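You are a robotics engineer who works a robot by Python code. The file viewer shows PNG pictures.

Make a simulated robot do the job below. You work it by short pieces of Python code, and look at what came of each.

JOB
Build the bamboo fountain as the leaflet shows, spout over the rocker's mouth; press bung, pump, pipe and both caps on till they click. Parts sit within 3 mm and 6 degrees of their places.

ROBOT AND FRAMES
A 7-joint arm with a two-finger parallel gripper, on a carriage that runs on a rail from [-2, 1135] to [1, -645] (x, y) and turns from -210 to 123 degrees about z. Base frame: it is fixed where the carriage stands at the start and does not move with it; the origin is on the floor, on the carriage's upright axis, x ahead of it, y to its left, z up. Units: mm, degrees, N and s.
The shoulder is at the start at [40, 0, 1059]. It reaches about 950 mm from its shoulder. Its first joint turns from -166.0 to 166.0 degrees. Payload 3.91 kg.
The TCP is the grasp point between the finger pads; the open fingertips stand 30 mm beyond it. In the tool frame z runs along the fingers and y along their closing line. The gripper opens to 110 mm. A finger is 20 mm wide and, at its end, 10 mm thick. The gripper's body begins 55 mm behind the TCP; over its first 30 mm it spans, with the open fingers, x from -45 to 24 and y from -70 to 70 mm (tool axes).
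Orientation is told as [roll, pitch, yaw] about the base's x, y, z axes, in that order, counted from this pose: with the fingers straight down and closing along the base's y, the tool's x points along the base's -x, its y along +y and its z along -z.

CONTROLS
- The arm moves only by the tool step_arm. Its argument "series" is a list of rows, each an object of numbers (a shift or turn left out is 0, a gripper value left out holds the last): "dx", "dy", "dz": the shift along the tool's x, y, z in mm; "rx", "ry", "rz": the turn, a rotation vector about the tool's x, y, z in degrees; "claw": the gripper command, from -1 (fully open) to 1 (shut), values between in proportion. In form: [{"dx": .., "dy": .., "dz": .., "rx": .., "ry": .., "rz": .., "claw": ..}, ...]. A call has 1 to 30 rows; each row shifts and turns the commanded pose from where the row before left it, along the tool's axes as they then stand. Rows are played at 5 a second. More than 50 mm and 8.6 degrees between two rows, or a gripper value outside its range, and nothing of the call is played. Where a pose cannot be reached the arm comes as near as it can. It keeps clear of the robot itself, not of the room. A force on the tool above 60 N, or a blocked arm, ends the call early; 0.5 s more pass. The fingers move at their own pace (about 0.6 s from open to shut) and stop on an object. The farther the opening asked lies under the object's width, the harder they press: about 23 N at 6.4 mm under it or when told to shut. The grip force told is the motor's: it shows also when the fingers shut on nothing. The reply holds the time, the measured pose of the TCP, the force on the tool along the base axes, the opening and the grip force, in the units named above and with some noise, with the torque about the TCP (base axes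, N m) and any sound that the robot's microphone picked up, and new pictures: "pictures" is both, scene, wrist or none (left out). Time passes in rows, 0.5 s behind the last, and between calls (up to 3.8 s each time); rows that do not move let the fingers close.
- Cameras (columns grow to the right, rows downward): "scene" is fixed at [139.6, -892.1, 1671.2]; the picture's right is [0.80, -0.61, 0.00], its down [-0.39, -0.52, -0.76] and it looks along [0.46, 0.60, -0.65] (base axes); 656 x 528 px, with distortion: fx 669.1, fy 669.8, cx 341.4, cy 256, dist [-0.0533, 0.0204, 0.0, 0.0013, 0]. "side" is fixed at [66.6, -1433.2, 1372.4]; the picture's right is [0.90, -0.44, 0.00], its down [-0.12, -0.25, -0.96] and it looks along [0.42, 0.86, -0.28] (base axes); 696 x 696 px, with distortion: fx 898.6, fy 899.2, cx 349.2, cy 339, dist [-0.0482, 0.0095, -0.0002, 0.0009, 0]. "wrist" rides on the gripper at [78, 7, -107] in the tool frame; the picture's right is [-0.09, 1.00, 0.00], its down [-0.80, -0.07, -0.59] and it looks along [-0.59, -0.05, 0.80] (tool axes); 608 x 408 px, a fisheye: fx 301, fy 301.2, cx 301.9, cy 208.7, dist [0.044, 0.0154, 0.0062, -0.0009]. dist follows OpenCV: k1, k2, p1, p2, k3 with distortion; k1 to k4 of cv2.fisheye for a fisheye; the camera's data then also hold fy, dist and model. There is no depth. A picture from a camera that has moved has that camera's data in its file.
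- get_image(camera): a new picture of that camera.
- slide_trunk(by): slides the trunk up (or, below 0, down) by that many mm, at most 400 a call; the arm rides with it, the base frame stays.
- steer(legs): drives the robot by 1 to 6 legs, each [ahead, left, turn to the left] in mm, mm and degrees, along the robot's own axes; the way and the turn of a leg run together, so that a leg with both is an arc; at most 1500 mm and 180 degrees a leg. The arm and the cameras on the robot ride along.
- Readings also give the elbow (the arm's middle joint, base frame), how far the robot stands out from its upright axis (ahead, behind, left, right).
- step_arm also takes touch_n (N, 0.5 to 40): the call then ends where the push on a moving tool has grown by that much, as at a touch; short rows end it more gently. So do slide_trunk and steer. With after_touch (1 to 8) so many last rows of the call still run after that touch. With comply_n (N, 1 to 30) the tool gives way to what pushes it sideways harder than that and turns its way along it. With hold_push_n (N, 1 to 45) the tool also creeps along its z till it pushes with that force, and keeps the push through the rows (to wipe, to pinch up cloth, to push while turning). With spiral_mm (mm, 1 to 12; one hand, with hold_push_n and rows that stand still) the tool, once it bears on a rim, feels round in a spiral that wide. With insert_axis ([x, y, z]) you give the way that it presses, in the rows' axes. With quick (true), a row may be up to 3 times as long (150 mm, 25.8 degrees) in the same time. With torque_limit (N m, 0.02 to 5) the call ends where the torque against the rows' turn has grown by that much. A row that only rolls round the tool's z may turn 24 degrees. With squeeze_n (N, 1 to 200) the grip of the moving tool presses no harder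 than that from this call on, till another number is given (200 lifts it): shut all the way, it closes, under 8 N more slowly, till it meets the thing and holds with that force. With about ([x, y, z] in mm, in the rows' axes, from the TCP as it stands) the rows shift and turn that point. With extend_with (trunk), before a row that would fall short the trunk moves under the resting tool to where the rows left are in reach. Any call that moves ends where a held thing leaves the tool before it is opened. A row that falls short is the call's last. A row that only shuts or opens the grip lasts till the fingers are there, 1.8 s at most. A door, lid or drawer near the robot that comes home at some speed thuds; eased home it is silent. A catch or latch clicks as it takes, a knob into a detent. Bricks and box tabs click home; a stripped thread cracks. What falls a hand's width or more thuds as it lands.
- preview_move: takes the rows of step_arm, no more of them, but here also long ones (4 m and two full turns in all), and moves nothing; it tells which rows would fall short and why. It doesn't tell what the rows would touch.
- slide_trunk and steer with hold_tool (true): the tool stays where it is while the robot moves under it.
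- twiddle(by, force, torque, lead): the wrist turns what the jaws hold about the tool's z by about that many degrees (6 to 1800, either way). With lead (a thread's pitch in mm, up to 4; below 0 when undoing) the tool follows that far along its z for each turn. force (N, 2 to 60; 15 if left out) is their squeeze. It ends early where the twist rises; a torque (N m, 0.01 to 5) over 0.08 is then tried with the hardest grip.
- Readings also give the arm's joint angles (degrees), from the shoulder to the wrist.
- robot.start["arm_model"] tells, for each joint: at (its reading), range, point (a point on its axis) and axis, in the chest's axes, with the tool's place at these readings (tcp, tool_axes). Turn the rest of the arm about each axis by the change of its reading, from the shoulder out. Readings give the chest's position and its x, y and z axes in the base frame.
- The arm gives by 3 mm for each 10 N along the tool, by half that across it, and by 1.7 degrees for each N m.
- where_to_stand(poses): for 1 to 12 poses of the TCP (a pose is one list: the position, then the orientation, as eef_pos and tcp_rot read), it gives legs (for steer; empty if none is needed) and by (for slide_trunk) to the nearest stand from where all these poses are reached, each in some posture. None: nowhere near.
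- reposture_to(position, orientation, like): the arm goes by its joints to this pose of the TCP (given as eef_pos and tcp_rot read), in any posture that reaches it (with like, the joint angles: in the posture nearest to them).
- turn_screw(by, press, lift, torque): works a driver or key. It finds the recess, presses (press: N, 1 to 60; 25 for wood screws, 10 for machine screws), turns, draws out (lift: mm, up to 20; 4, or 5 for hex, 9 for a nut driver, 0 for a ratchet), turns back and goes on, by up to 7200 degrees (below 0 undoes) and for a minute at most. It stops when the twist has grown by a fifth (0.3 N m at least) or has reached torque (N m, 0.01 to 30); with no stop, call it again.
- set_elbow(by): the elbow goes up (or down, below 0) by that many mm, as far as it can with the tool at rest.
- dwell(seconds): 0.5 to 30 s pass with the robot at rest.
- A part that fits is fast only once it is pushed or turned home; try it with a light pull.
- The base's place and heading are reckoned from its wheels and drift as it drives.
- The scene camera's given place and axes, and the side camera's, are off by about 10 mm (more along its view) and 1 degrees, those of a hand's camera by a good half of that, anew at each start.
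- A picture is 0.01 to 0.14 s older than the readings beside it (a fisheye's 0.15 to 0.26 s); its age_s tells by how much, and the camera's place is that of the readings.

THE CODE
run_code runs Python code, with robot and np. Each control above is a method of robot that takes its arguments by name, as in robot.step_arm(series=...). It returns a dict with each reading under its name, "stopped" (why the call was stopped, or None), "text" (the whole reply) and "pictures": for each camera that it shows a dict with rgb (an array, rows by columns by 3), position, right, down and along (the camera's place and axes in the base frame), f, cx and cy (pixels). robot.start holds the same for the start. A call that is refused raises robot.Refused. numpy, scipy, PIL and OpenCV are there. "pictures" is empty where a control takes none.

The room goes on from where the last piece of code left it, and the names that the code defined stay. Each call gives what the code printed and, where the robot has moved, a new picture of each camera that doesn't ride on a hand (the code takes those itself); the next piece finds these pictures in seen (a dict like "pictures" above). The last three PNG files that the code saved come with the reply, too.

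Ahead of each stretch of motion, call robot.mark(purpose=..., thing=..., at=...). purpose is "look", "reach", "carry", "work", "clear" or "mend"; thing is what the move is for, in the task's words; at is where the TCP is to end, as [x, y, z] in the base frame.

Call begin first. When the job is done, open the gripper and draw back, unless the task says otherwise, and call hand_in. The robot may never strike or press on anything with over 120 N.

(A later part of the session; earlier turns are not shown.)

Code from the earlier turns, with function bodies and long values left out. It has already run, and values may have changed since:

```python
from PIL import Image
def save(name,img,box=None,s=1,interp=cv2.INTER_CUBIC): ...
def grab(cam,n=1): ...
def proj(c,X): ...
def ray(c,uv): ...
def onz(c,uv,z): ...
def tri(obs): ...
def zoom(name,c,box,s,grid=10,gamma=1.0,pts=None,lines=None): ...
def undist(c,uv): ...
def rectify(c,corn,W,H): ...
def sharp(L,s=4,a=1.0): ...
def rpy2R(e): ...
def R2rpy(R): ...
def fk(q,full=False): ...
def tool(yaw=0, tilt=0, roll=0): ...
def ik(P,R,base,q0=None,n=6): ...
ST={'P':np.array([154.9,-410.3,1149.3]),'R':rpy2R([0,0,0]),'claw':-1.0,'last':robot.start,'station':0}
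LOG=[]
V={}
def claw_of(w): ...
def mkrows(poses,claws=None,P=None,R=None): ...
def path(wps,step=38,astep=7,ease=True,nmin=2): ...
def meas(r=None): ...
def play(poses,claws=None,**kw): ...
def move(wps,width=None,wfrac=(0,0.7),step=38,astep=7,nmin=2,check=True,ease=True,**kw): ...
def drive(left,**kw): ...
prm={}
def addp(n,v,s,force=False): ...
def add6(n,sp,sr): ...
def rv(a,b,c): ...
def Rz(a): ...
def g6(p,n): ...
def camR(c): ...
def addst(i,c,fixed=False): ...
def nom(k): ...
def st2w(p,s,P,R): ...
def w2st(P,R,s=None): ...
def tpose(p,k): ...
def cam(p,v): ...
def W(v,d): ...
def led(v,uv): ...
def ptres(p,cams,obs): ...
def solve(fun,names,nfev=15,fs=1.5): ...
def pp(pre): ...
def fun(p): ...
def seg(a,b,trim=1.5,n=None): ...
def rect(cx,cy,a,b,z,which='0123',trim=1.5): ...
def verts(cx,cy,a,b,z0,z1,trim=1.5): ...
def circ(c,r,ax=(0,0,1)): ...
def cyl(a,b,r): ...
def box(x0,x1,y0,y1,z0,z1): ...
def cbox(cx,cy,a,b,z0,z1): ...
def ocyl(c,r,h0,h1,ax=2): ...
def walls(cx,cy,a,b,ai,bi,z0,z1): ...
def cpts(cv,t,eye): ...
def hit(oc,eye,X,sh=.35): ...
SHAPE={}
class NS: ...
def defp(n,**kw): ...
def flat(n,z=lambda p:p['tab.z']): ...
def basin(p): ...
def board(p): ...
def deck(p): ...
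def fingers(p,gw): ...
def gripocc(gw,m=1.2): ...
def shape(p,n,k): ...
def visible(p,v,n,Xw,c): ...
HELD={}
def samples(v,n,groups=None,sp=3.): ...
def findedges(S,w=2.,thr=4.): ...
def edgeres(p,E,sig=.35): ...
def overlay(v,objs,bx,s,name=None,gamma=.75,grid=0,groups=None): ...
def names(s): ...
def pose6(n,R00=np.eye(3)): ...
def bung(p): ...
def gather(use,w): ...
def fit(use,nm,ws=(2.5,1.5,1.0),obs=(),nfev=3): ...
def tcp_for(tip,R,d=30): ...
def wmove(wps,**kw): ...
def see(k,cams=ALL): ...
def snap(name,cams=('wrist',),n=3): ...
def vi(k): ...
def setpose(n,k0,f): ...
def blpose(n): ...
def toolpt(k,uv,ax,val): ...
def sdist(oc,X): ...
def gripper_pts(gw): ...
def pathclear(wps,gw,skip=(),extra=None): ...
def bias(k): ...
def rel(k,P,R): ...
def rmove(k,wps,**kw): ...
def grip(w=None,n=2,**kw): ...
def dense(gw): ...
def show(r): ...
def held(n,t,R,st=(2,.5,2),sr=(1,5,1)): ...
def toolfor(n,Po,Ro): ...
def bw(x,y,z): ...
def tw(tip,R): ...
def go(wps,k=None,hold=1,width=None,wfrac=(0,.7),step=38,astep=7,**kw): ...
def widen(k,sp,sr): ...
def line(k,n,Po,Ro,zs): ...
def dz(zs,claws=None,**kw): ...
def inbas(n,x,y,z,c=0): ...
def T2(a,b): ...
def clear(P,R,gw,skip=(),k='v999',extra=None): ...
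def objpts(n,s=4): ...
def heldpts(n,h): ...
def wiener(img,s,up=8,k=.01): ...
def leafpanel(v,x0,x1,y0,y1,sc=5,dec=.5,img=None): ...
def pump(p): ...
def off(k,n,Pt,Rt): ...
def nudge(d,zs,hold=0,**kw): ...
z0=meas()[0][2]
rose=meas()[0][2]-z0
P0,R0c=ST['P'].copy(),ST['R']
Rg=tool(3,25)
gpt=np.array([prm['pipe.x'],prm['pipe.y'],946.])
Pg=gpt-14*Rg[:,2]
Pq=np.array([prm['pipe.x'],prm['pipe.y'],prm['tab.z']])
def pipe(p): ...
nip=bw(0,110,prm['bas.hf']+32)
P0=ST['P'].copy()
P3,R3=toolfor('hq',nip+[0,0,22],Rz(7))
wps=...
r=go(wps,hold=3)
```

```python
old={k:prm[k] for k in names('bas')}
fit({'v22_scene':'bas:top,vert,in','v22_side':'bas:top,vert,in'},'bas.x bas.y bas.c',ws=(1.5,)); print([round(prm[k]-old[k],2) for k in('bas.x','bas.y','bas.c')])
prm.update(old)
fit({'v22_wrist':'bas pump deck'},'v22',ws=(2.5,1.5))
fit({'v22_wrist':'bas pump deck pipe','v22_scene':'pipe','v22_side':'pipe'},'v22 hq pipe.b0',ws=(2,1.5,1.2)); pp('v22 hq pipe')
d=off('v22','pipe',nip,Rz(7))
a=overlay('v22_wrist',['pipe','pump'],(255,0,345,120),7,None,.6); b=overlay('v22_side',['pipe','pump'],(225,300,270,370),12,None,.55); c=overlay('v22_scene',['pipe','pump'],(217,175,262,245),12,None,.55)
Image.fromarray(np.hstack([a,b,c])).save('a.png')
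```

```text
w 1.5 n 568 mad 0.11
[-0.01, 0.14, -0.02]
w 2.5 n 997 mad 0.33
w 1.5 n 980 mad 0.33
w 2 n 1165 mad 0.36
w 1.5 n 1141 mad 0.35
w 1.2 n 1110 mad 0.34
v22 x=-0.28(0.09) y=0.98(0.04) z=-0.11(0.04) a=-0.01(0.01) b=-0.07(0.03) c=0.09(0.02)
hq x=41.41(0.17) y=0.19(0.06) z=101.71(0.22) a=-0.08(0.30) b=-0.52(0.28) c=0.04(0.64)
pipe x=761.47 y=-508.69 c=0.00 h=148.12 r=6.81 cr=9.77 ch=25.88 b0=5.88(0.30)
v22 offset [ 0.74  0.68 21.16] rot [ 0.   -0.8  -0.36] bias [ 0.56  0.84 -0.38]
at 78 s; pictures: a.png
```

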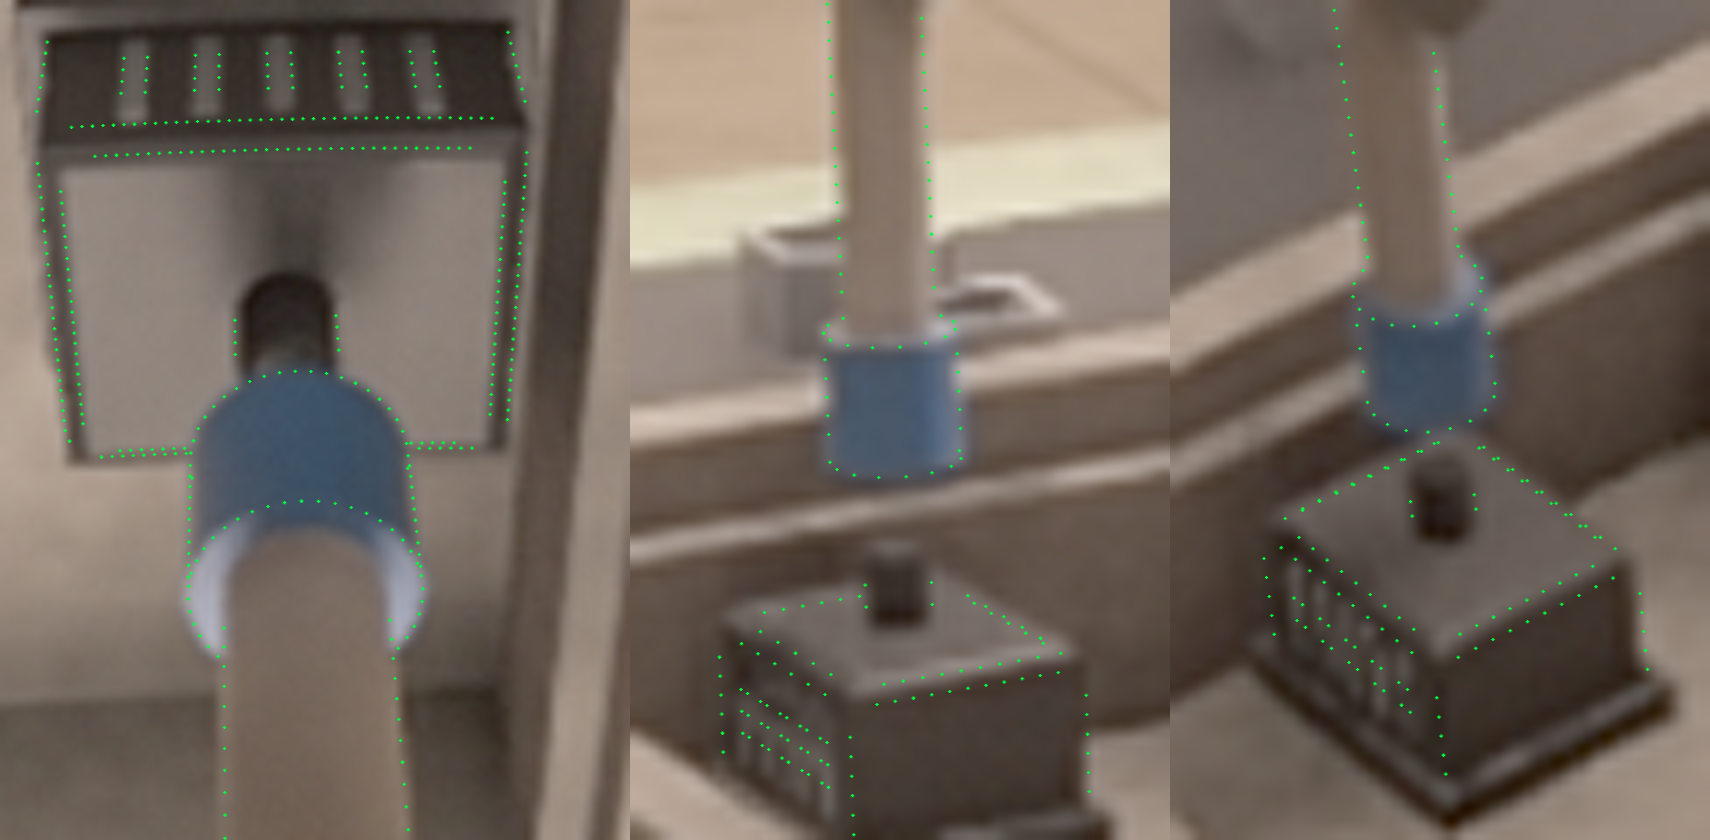

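```python
defp('ps',x=(0,.6),y=(110,.6),z=(14.5,1))
setpose('pump',21,inbas('pump',lambda p:p['ps.x'],lambda p:p['ps.y'],lambda p:p['ps.z']))
fit({'v22_wrist':'pump','v22_scene':'pump','v22_side':'pump','v21_side':'pump'},'ps',ws=(2.5,1.5,1.2)); pp('ps')
nip=bw(prm['ps.x'],prm['ps.y'],prm['ps.z']+32); base=nip-[0,0,prm['pipe.b0']]
d=off('v22','pipe',base,Rz(7))
r=play(line('v22','hq',base,Rz(6.6),[22,18,16,16,16,16]))
see('v23'); HELD['v23']='pipe'
fit({'v23_wrist':'bas pump deck'},'v23',ws=(2.5,1.5)); d=off('v23','pipe',base,Rz(7))
a=overlay('v23_wrist',['pipe','pump'],(255,0,345,120),7,None,.6); b=overlay('v23_side',['pipe','pump'],(225,300,270,370),12,None,.55); c=overlay('v23_scene',['pipe','pump'],(217,175,262,245),12,None,.55)
Image.fromarray(np.hstack([a,b,c])).save('a.png')
```

```text
w 2.5 n 289 mad 1.12
w 1.5 n 272 mad 0.82
w 1.2 n 248 mad 0.68
ps x=0.29(0.08) y=109.96(0.03) z=16.52(0.10)
v22 offset [ 0.45  0.72 24.98] rot [ 0.   -0.8  -0.36] bias [ 0.56  0.84 -0.38]
t 79.2 pos [583.8, 12.6, 1017.8] rot [-0.1, -24.4, 9.6] F [-0.17, -0.08, -0.35] T [0.02, 0.01, 0.0] grip 13.3 22.4 q [-44, 55, 10, 48, -28, 60, 50] trunk 1059.3
   err [ 1.2 -0.2 -0.4] [-0.09 -0.21 -0.4 ]
w 2.5 n 1044 mad 0.37
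w 1.5 n 1047 mad 0.35
v23 offset [-0.93  0.06 16.49] rot [-0.02 -0.08 -0.38] bias [-0.54  0.8   0.11]
at 79 s; pictures: scene, side, a.png
```

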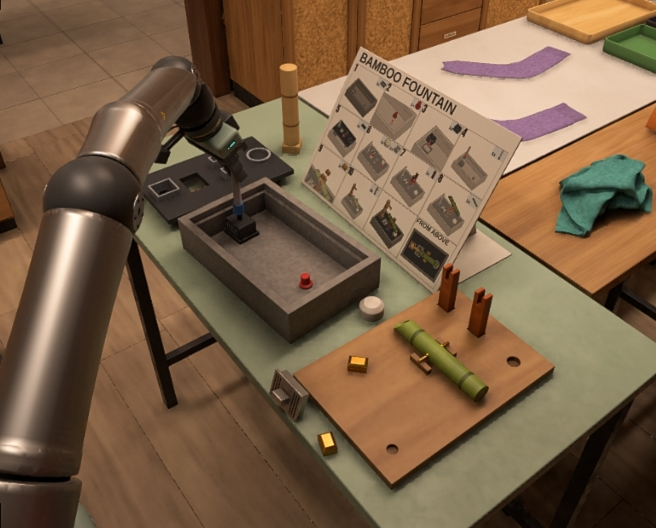

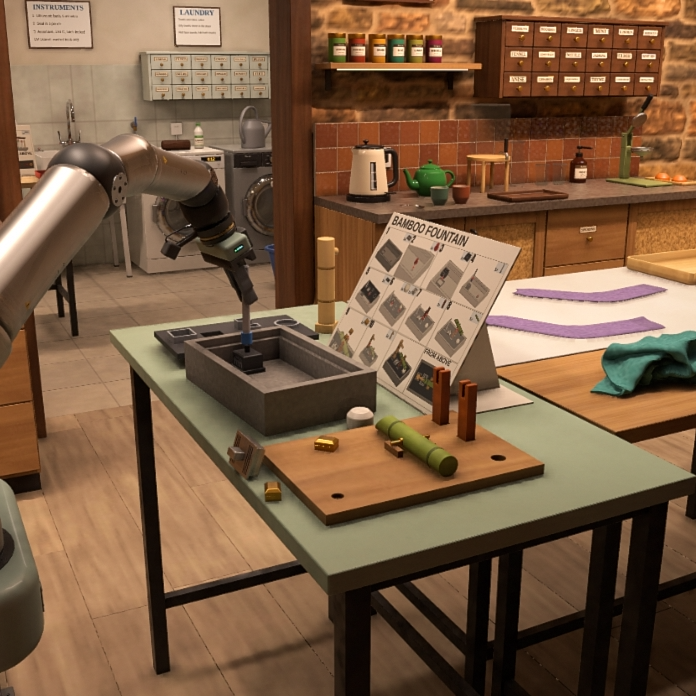

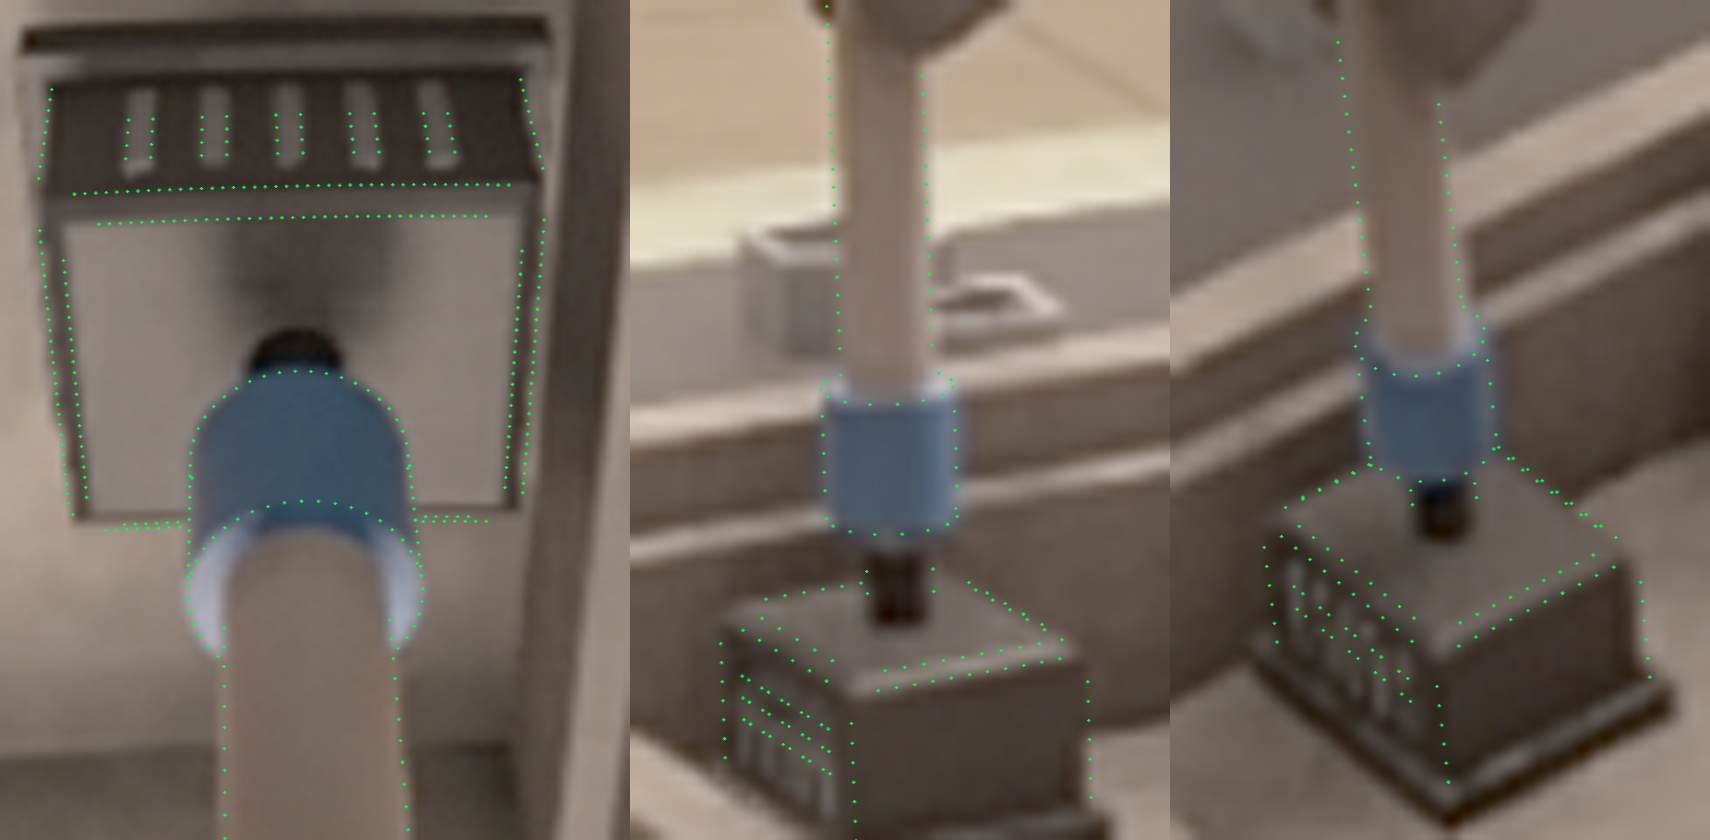

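```python
robot.mark(purpose='work',thing='pipe',at=list(meas()[0]-[0,0,18]))
z0=meas()[0][2]
r=nudge([0.6,0],[-1.5,-3,-5,-8,-12,-15,-17.5,-19.5,-21,-22.5,-24],touch_n=14); print('sank',z0-meas()[0][2])
```

```text
t 81.7 pos [583.2, 13.9, 1000.1] rot [0.2, -24.8, 9.6] F [-0.8, 0.3, 11.7] T [-0.02, 0.03, -0.04] grip 13.3 23.2 q [-45, 56, 10, 50, -28, 58, 51] trunk 1060.5
   >> heard: snap, pop
   err [0.  1.1 5.9] [ 0.24 -0.56 -0.28]
sank 17.699999999999932
at 82 s; pictures: scene, side
```

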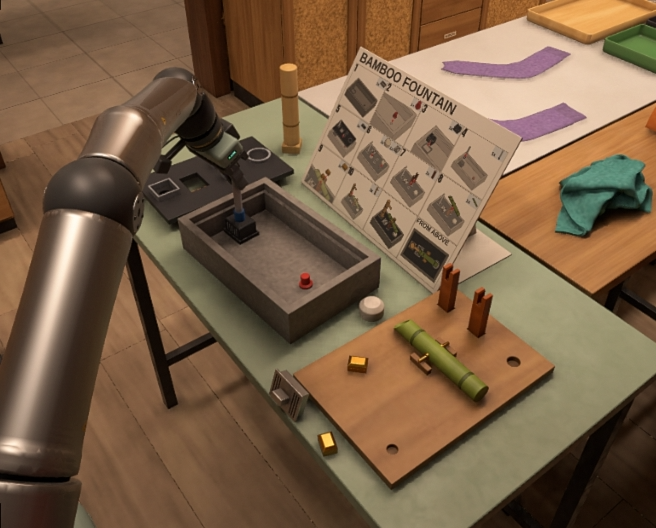

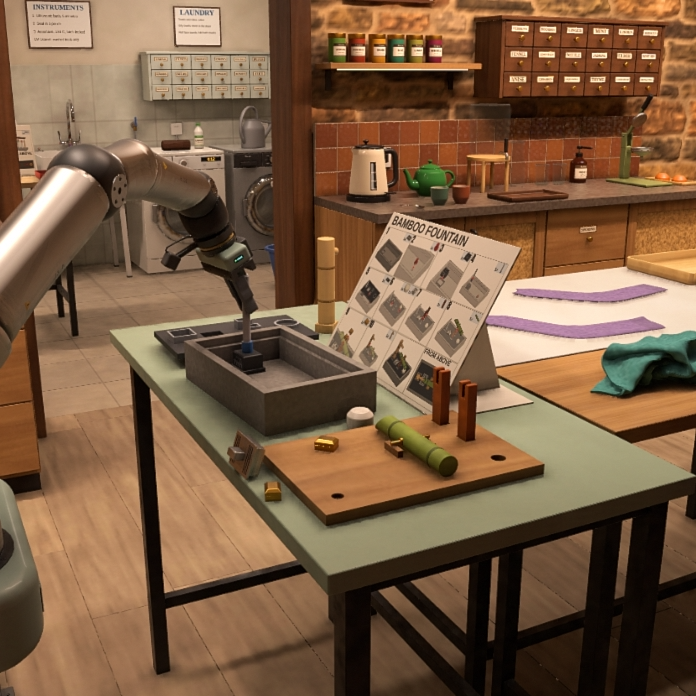

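```python
see('v24'); HELD['v24']='pipe'
z0=meas()[0][2]
r=nudge([0,0.5],[3,6,8.5],hold=3); print('rose',meas()[0][2]-z0)
see('v25'); HELD['v25']='pipe'
ims=[]
for k in('v24','v25'):
    fit({k+'_wrist':'bas deck'},k,ws=(2.5,1.5)); off(k,'pipe',base,Rz(7))
    a=overlay(k+'_wrist',['pipe'],(255,0,345,90),7,None,.6); b=zoom(None,V[k+'_side'],(225,330,270,375),14,0,.55); c=zoom(None,V[k+'_scene'],(217,200,262,245),14,0,.55)
    ims.append(np.hstack([a,b,c]))
Image.fromarray(np.vstack(ims)).save('a.png')
```

```text
t 83.0 pos [582.7, 14.6, 1002.0] rot [-0.1, -24.6, 9.6] F [0.14, -0.18, -1.37] T [-0.01, -0.04, 0.0] grip 13.3 23.6 q [-45, 56, 10, 49, -28, 59, 50] trunk 1061.1
   err [-0.5  1.3 -0.7] [-0.06 -0.41 -0.4 ]
rose 1.8999999999999773
changed between frames wrist 19036
w 2.5 n 925 mad 0.36
w 1.5 n 930 mad 0.34
v24 offset [-0.32  0.09 -0.32] rot [ 0.11 -0.48 -0.4 ] bias [-1.25  0.57  7.26]
w 2.5 n 929 mad 0.34
w 1.5 n 927 mad 0.35
v25 offset [-0.22  0.23  0.22] rot [-0.03 -0.07 -0.39] bias [-0.44  0.58 -0.66]
at 83 s; pictures: scene, side, a.png
```

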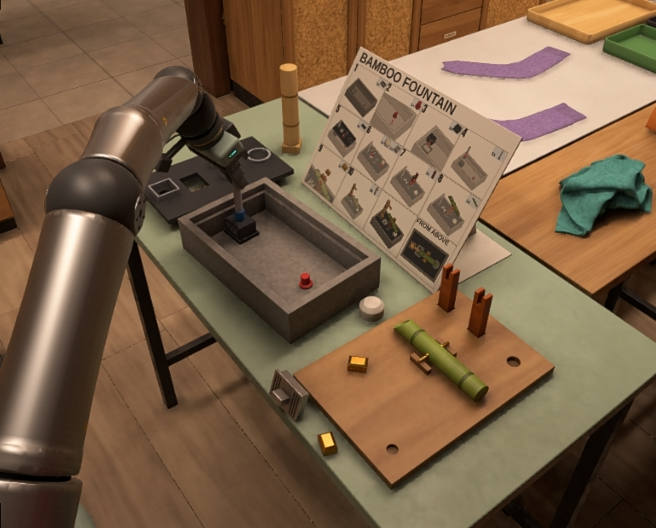

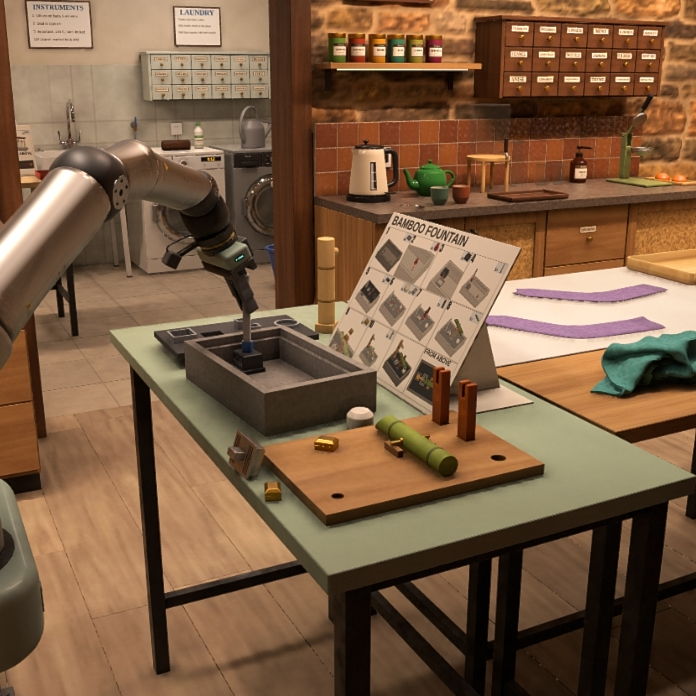

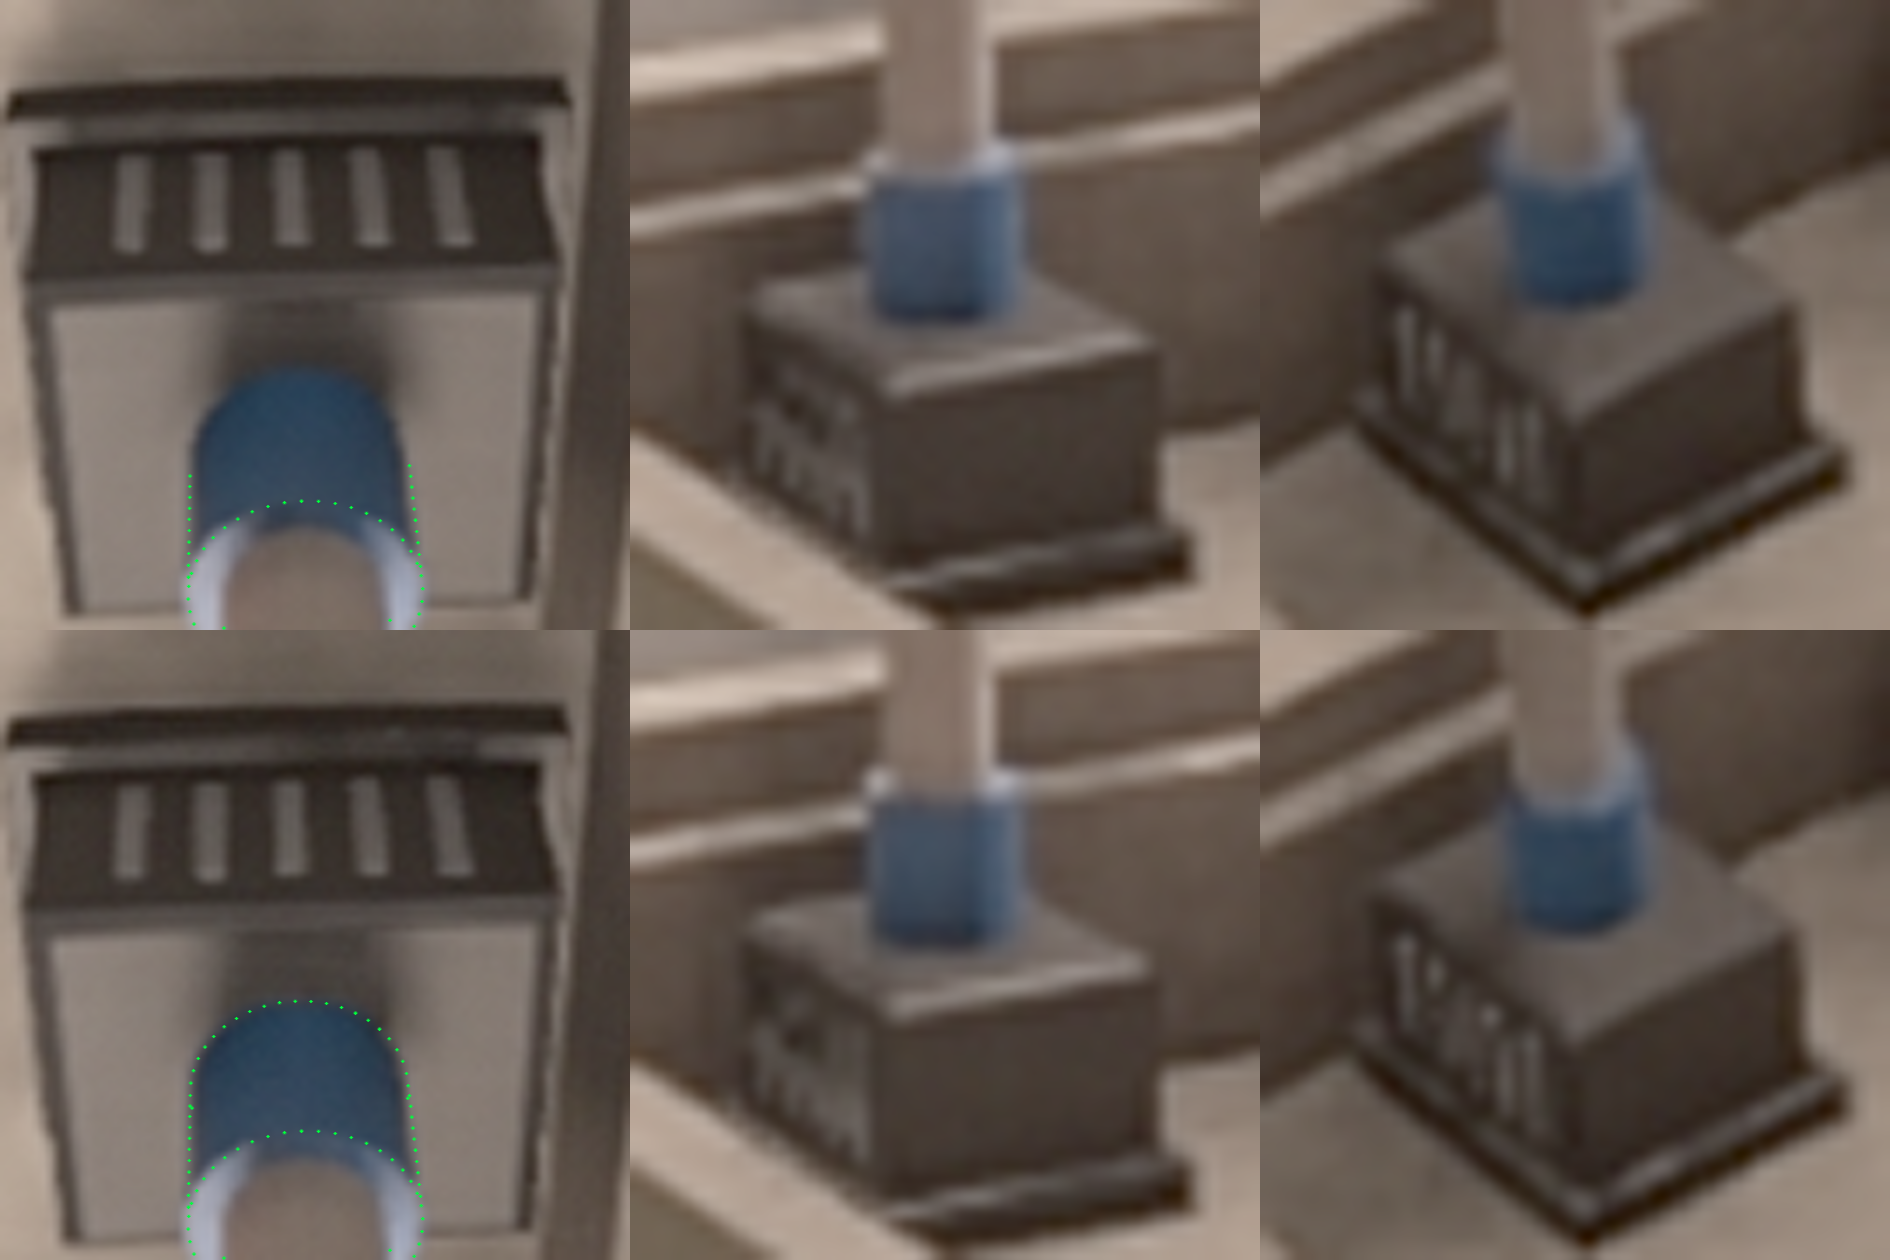

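```python
r=nudge([0,0],[1.5,3],hold=3); print('rose',meas()[0][2]-z0)
see('v26'); HELD['v26']='pipe'
ims=[]
for k in('v24','v26'):
    fit({k+'_wrist':'bas deck'},k,ws=(2.5,1.5)); off(k,'pipe',base,Rz(7))
    a=overlay(k+'_wrist',['pipe'],(255,0,345,90),7,None,.6); b=zoom(None,V[k+'_side'],(225,330,270,375),14,0,.55); c=zoom(None,V[k+'_scene'],(217,200,262,245),14,0,.55)
    ims.append(np.hstack([a,b,c]))
Image.fromarray(np.vstack(ims)).save('a.png')
```

```text
t 84.1 pos [583.9, 13.3, 1005.1] rot [0.0, -24.6, 9.6] F [0.06, 0.3, -1.78] T [0.01, 0.0, -0.01] grip 13.3 22.6 q [-45, 56, 10, 49, -28, 59, 50] trunk 1061.1
   err [ 0.7 -0.  -0.6] [ 0.03 -0.4  -0.36]
rose 5.0
w 2.5 n 934 mad 0.34
w 1.5 n 932 mad 0.34
v24 offset [-0.32  0.09 -0.32] rot [ 0.11 -0.48 -0.4 ] bias [-1.25  0.57  7.26]
w 2.5 n 921 mad 0.33
w 1.5 n 923 mad 0.34
v26 offset [-0.13  0.35  3.12] rot [-0.01 -0.09 -0.37] bias [-0.38  0.66 -0.77]
at 84 s; pictures: scene, side, a.png
```

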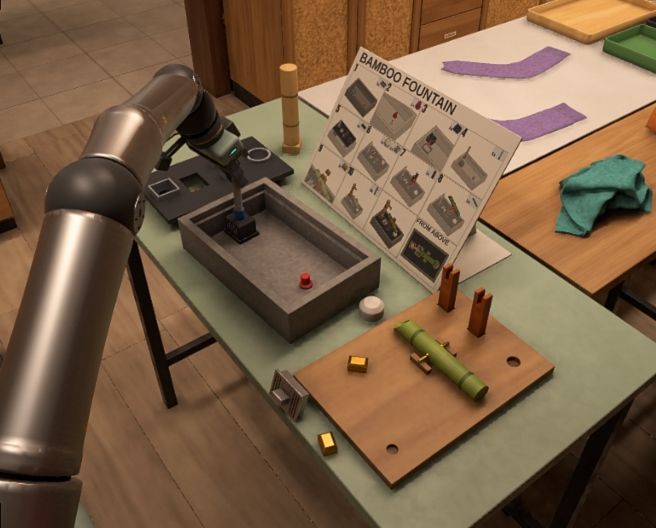

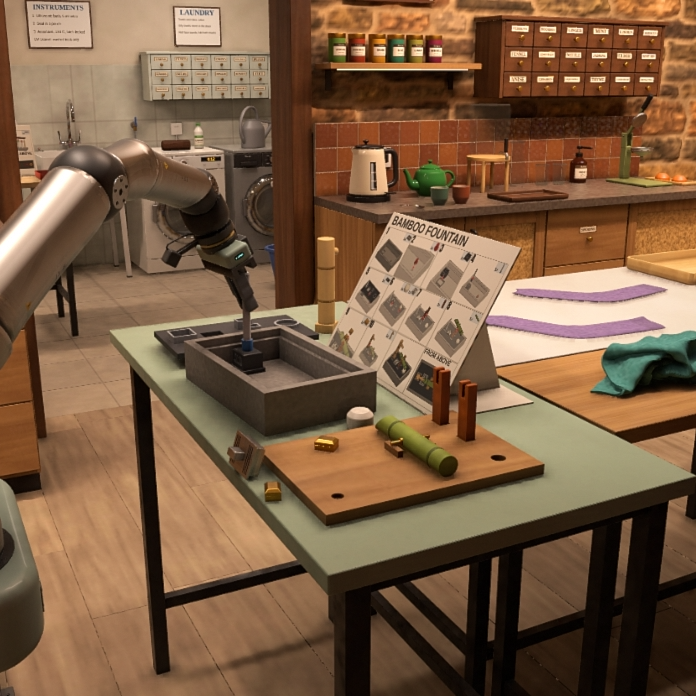

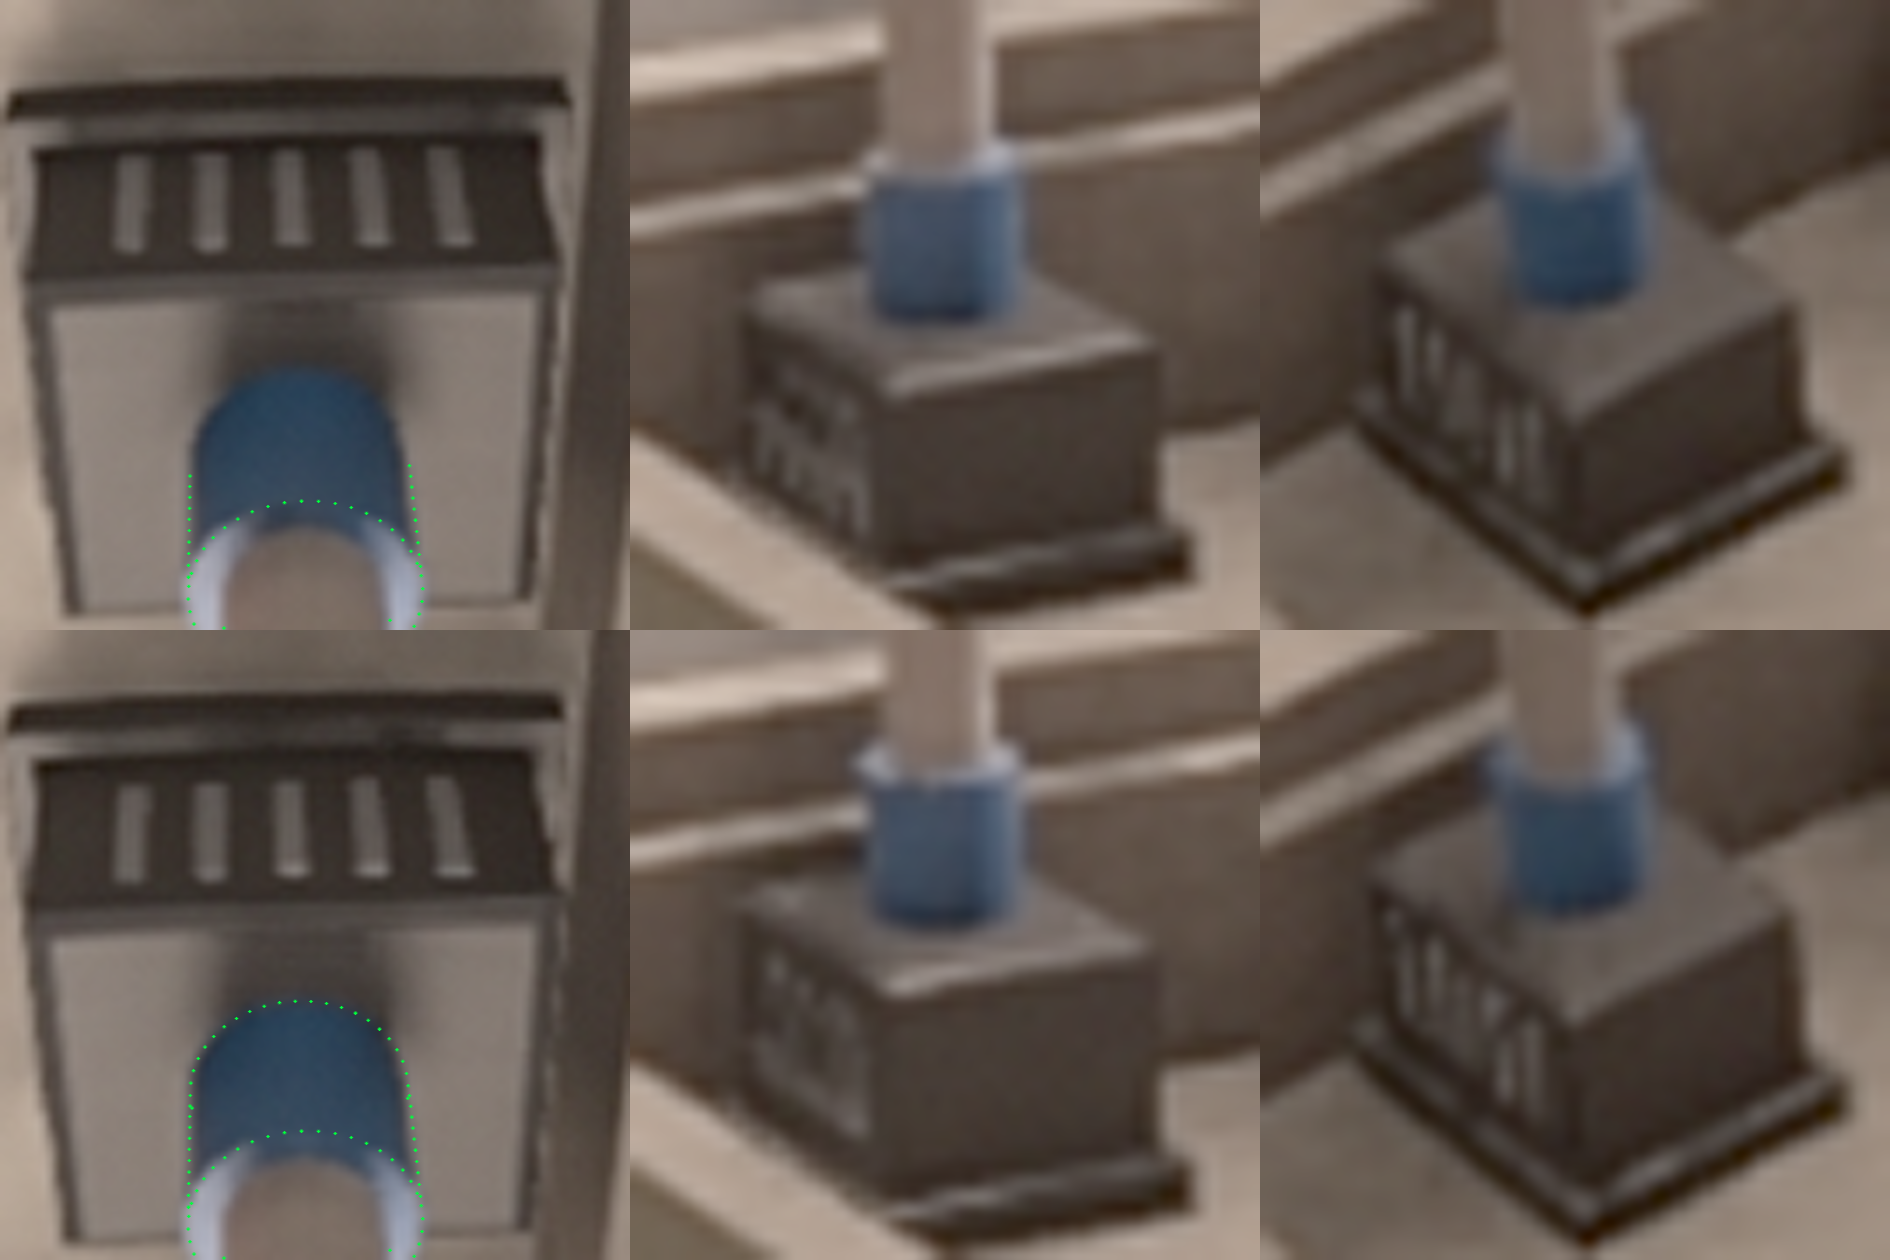

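```python
robot.mark(purpose='mend',thing='pump',at=list(meas()[0]-[0,0,4]))
r=nudge([0,-0.2],[3,5.5,5.5,5.5,3.5,1.5,0,-1.5,-3,-4.5,-5.5,-6.5,-7.5,-8.5],touch_n=9); print('height',meas()[0][2]-z0)
```

```text
t 87.1 pos [582.6, 14.2, 1002.2] rot [-0.1, -24.6, 9.5] F [-0.7, -0.7, 5.9] T [-0.01, -0.03, -0.02] grip 13.3 22.8 q [-44, 56, 12, 49, -30, 59, 51] trunk 1056.6
   err [-0.6  1.1  5. ] [-0.06 -0.41 -0.5 ]
height 2.1000000000000227
at 87 s; pictures: scene, side
```

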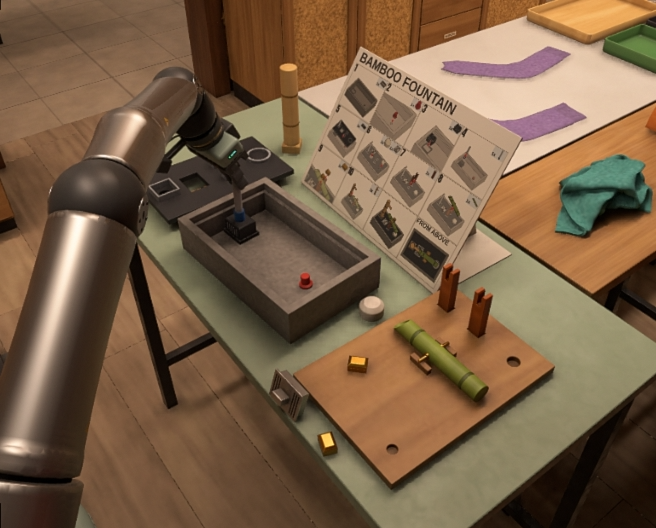

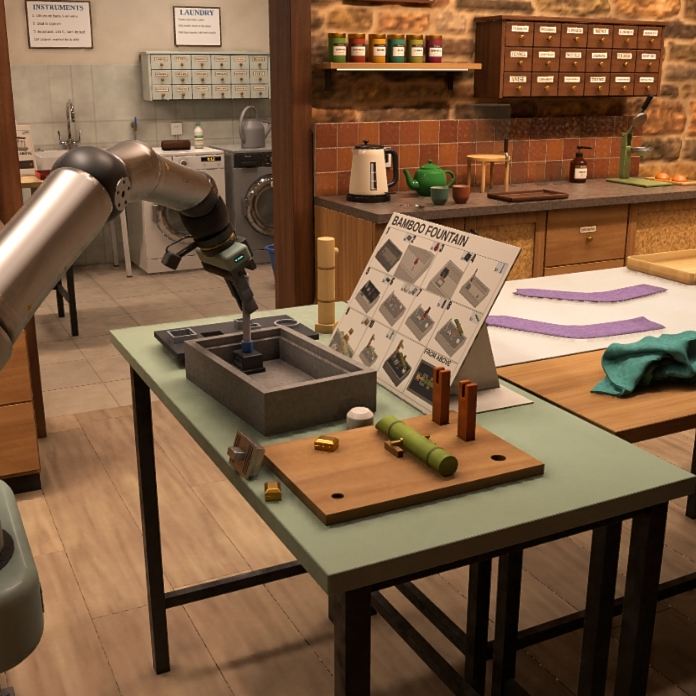

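```python
def heard(r): return [ln for ln in r['text'].split('\n') if ln.startswith('heard')]
for i in range(3):
    r=nudge([0,0],[-1,-2]); print('height',meas()[0][2]-z0)
    if heard(r) or r['contact_force'][2]>17: break
```

```text
t 87.8 pos [582.1, 14.1, 1002.1] rot [-0.1, -24.8, 9.6] F [-0.9, -0.7, 10.0] T [-0.06, -0.08, -0.04] grip 13.3 23.2 q [-44, 56, 12, 50, -30, 58, 52] trunk 1056.6
   err [-1.1  1.   6.9] [-0.03 -0.61 -0.4 ]
height 2.0
t 88.6 pos [581.8, 13.1, 1002.4] rot [0.1, -25.1, 9.7] F [0.4, -0.3, 12.5] T [0.01, -0.07, 0.01] grip 13.3 22.9 q [-44, 56, 12, 50, -30, 58, 52] trunk 1056.6
   err [-1.4 -0.   9.2] [ 0.2  -0.87 -0.22]
height 2.2999999999999545
t 89.1 pos [581.8, 13.0, 1002.4] rot [0.1, -25.1, 9.7] F [-1.9, 0.8, 16.4] T [-0.04, -0.05, 0.01] grip 13.3 22.8 q [-44, 56, 12, 50, -30, 58, 52] trunk 1056.6
   err [-1.4 -0.1 11.2] [ 0.2  -0.87 -0.22]
height 2.2999999999999545
at 89 s; pictures: scene, side
```

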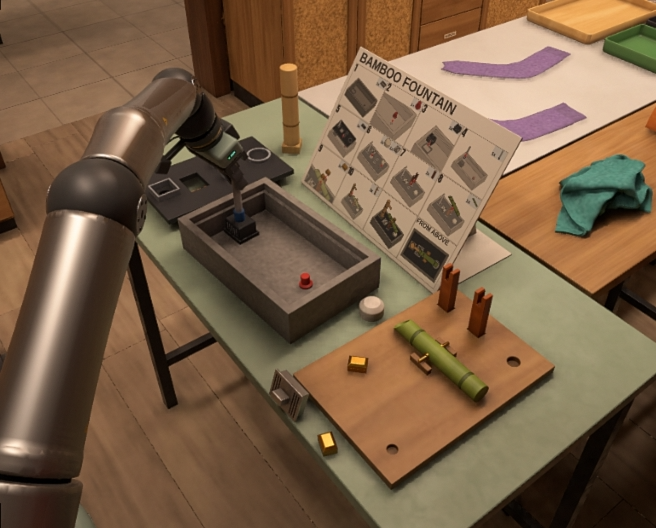

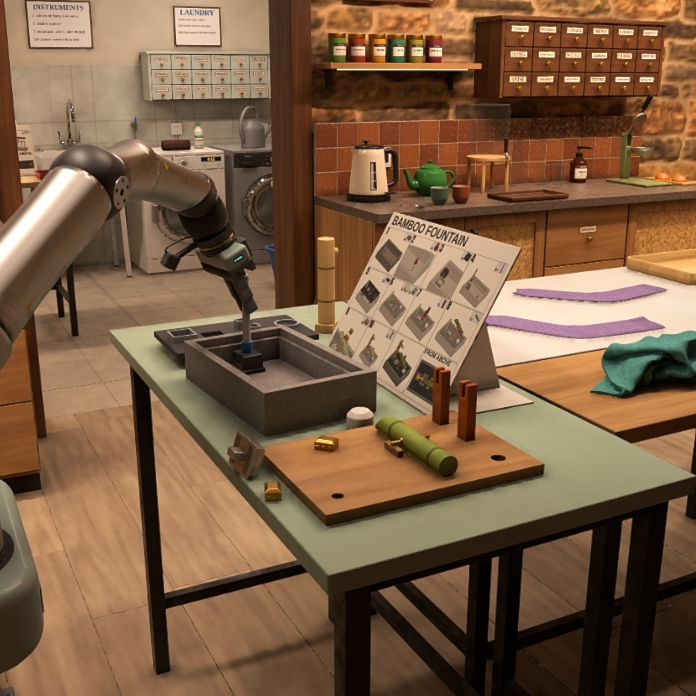

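```python
see('v27'); HELD['v27']='pipe'
ims=[]
for k in('v24','v27'):
    fit({k+'_wrist':'bas deck'},k,ws=(2.5,1.5)); off(k,'pipe',base,Rz(7))
    a=overlay(k+'_wrist',['pipe'],(255,0,345,90),7,None,.6); b=zoom(None,V[k+'_side'],(225,330,270,375),14,0,.55); c=zoom(None,V[k+'_scene'],(217,200,262,245),14,0,.55)
    ims.append(np.hstack([a,b,c]))
Image.fromarray(np.vstack(ims)).save('a.png')
for r_ in LOG[-9:]: print(r_['clock'],heard(r_),r_['stopped'])
```

```text
w 2.5 n 934 mad 0.34
w 1.5 n 932 mad 0.34
v24 offset [-0.32  0.09 -0.32] rot [ 0.11 -0.48 -0.4 ] bias [-1.25  0.57  7.26]
w 2.5 n 925 mad 0.36
w 1.5 n 933 mad 0.32
v27 offset [-0.39  0.28 -0.32] rot [ 0.12 -0.67 -0.37] bias [-1.71  0.37 10.23]
77.9 [] None
79.2 [] None
81.7 ['heard: snap, pop'] None
83.0 [] None
84.1 [] None
87.1 [] None
87.8 [] None
88.6 [] None
89.1 [] None
at 89 s; pictures: a.png
```

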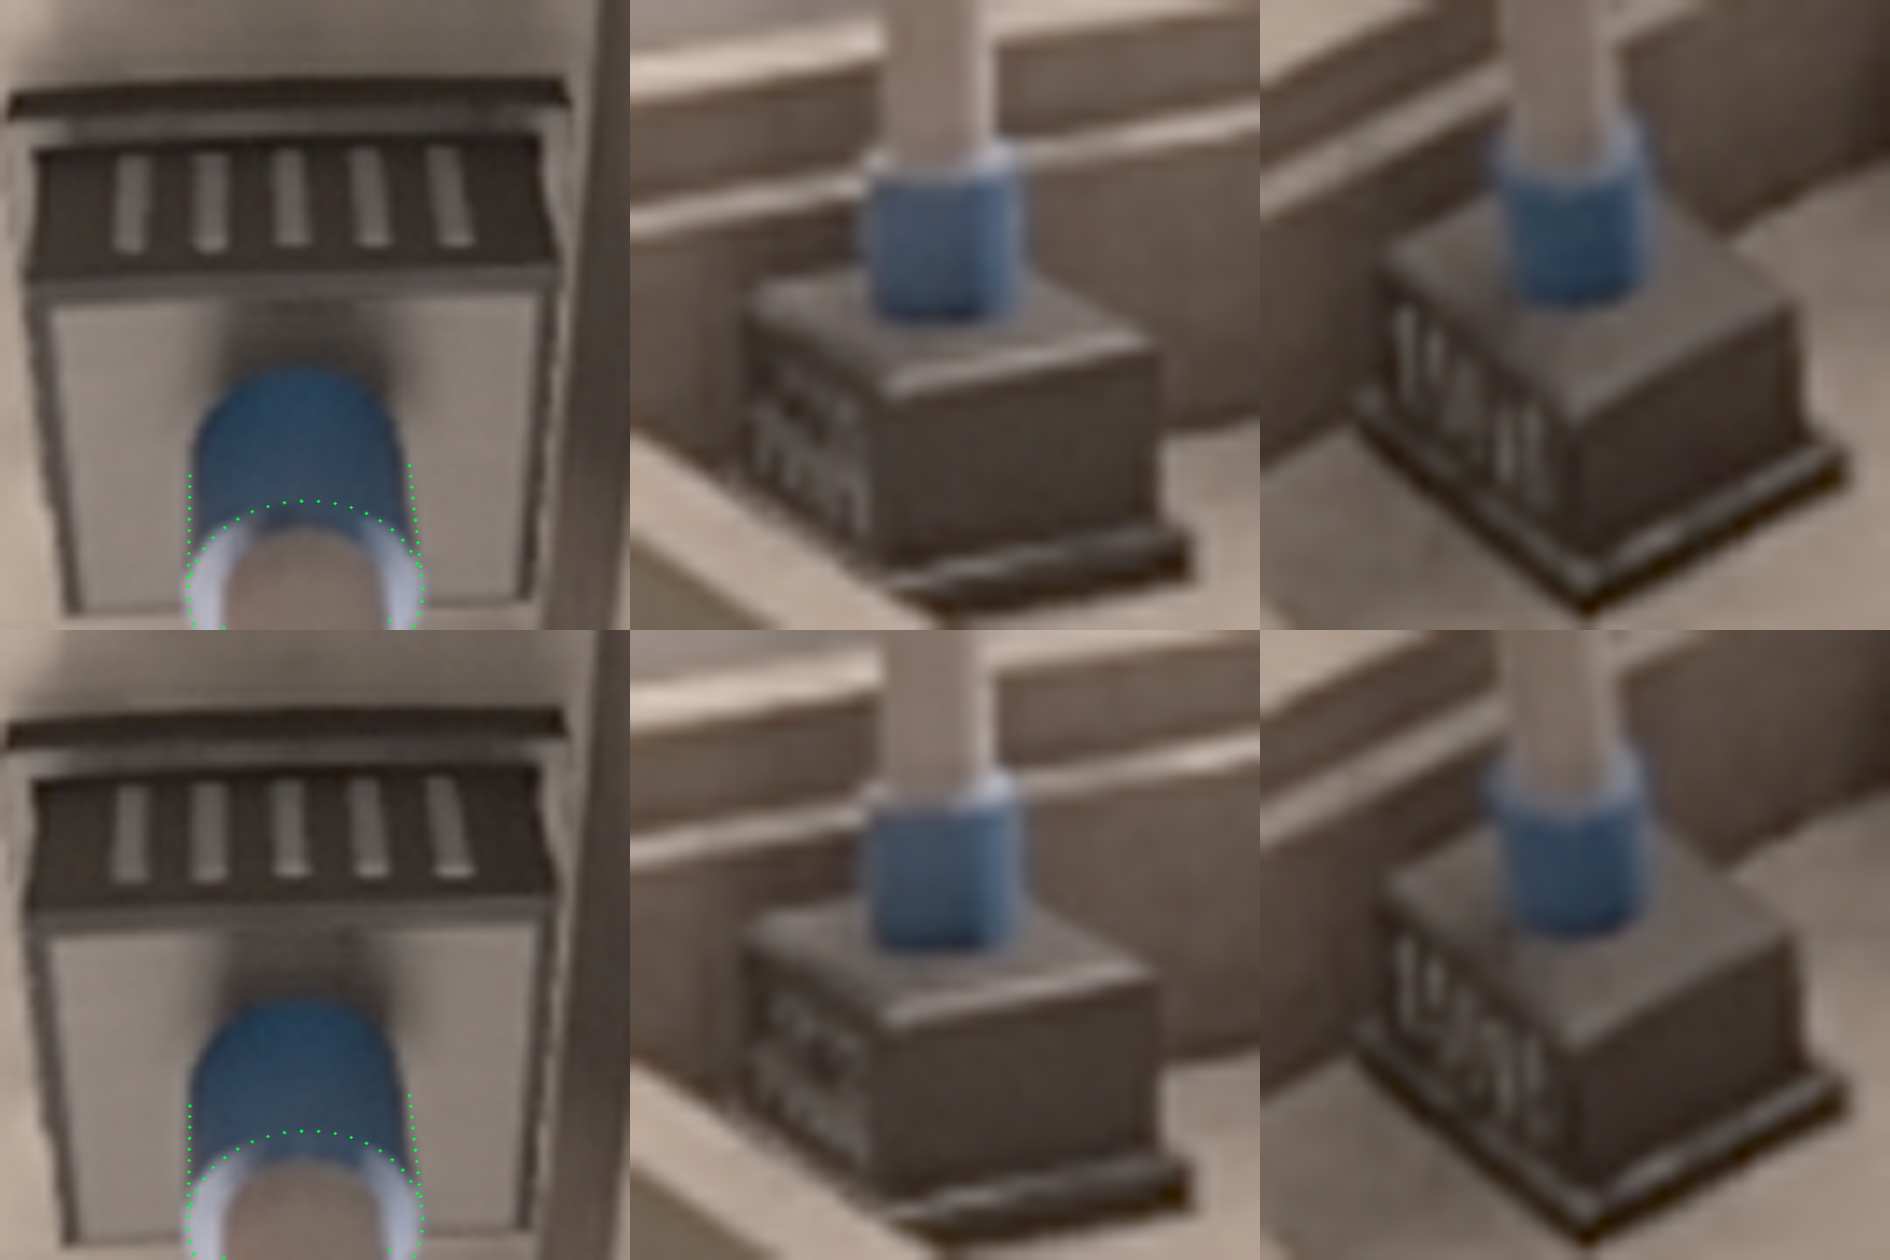

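```python
r=nudge([0,0],[5,9,10.5])
r=nudge([0,0],[2,4,8,16,26,32],touch_n=6)
if not r['stopped']:
    r=nudge([0,0],[-10,-19,-23],hold=3)
    see('v28'); HELD['v28']='pipe'
    fit({'v28_wrist':'bas deck'},'v28',ws=(2.5,1.5)); off('v28','pipe',base,Rz(7))
    k='v28'; a=overlay(k+'_wrist',['pipe'],(255,0,345,90),7,None,.6); b=zoom(None,V[k+'_side'],(225,330,270,375),14,0,.55); c=zoom(None,V[k+'_scene'],(217,200,262,245),14,0,.55)
    Image.fromarray(np.hstack([a,b,c])).save('a.png')
```

```text
t 89.9 pos [582.9, 13.5, 1001.8] rot [-0.1, -24.7, 9.6] F [1.0, 0.1, -1.9] T [0.01, -0.05, 0.04] grip 13.3 23.0 q [-44, 56, 12, 49, -30, 59, 51] trunk 1056.3
   err [-0.3  0.4  0.1] [-0.04 -0.51 -0.4 ]
t 92.0 pos [583.5, 15.2, 1034.2] rot [-0.1, -24.6, 9.5] F [0.8, -0.9, -1.9] T [-0.02, -0.01, 0.04] grip 13.3 22.9 q [-44, 55, 12, 46, -29, 63, 49] trunk 1056.5
   err [0.3 2.1 0.5] [-0.06 -0.41 -0.5 ]
t 93.3 pos [583.3, 15.6, 1011.0] rot [-0.2, -24.6, 9.5] F [0.15, 0.11, -1.38] T [0.0, 0.01, 0.03] grip 13.3 23.6 q [-44, 56, 12, 48, -29, 60, 50] trunk 1056.5
   err [0.1 2.5 0.3] [-0.15 -0.43 -0.54]
changed between frames wrist 44334
w 2.5 n 915 mad 0.34
w 1.5 n 917 mad 0.33
v28 offset [-0.13  1.16  9.27] rot [-0.03 -0.06 -0.38] bias [-0.44  1.73  0.39]
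at 93 s; pictures: scene, side, a.png
```

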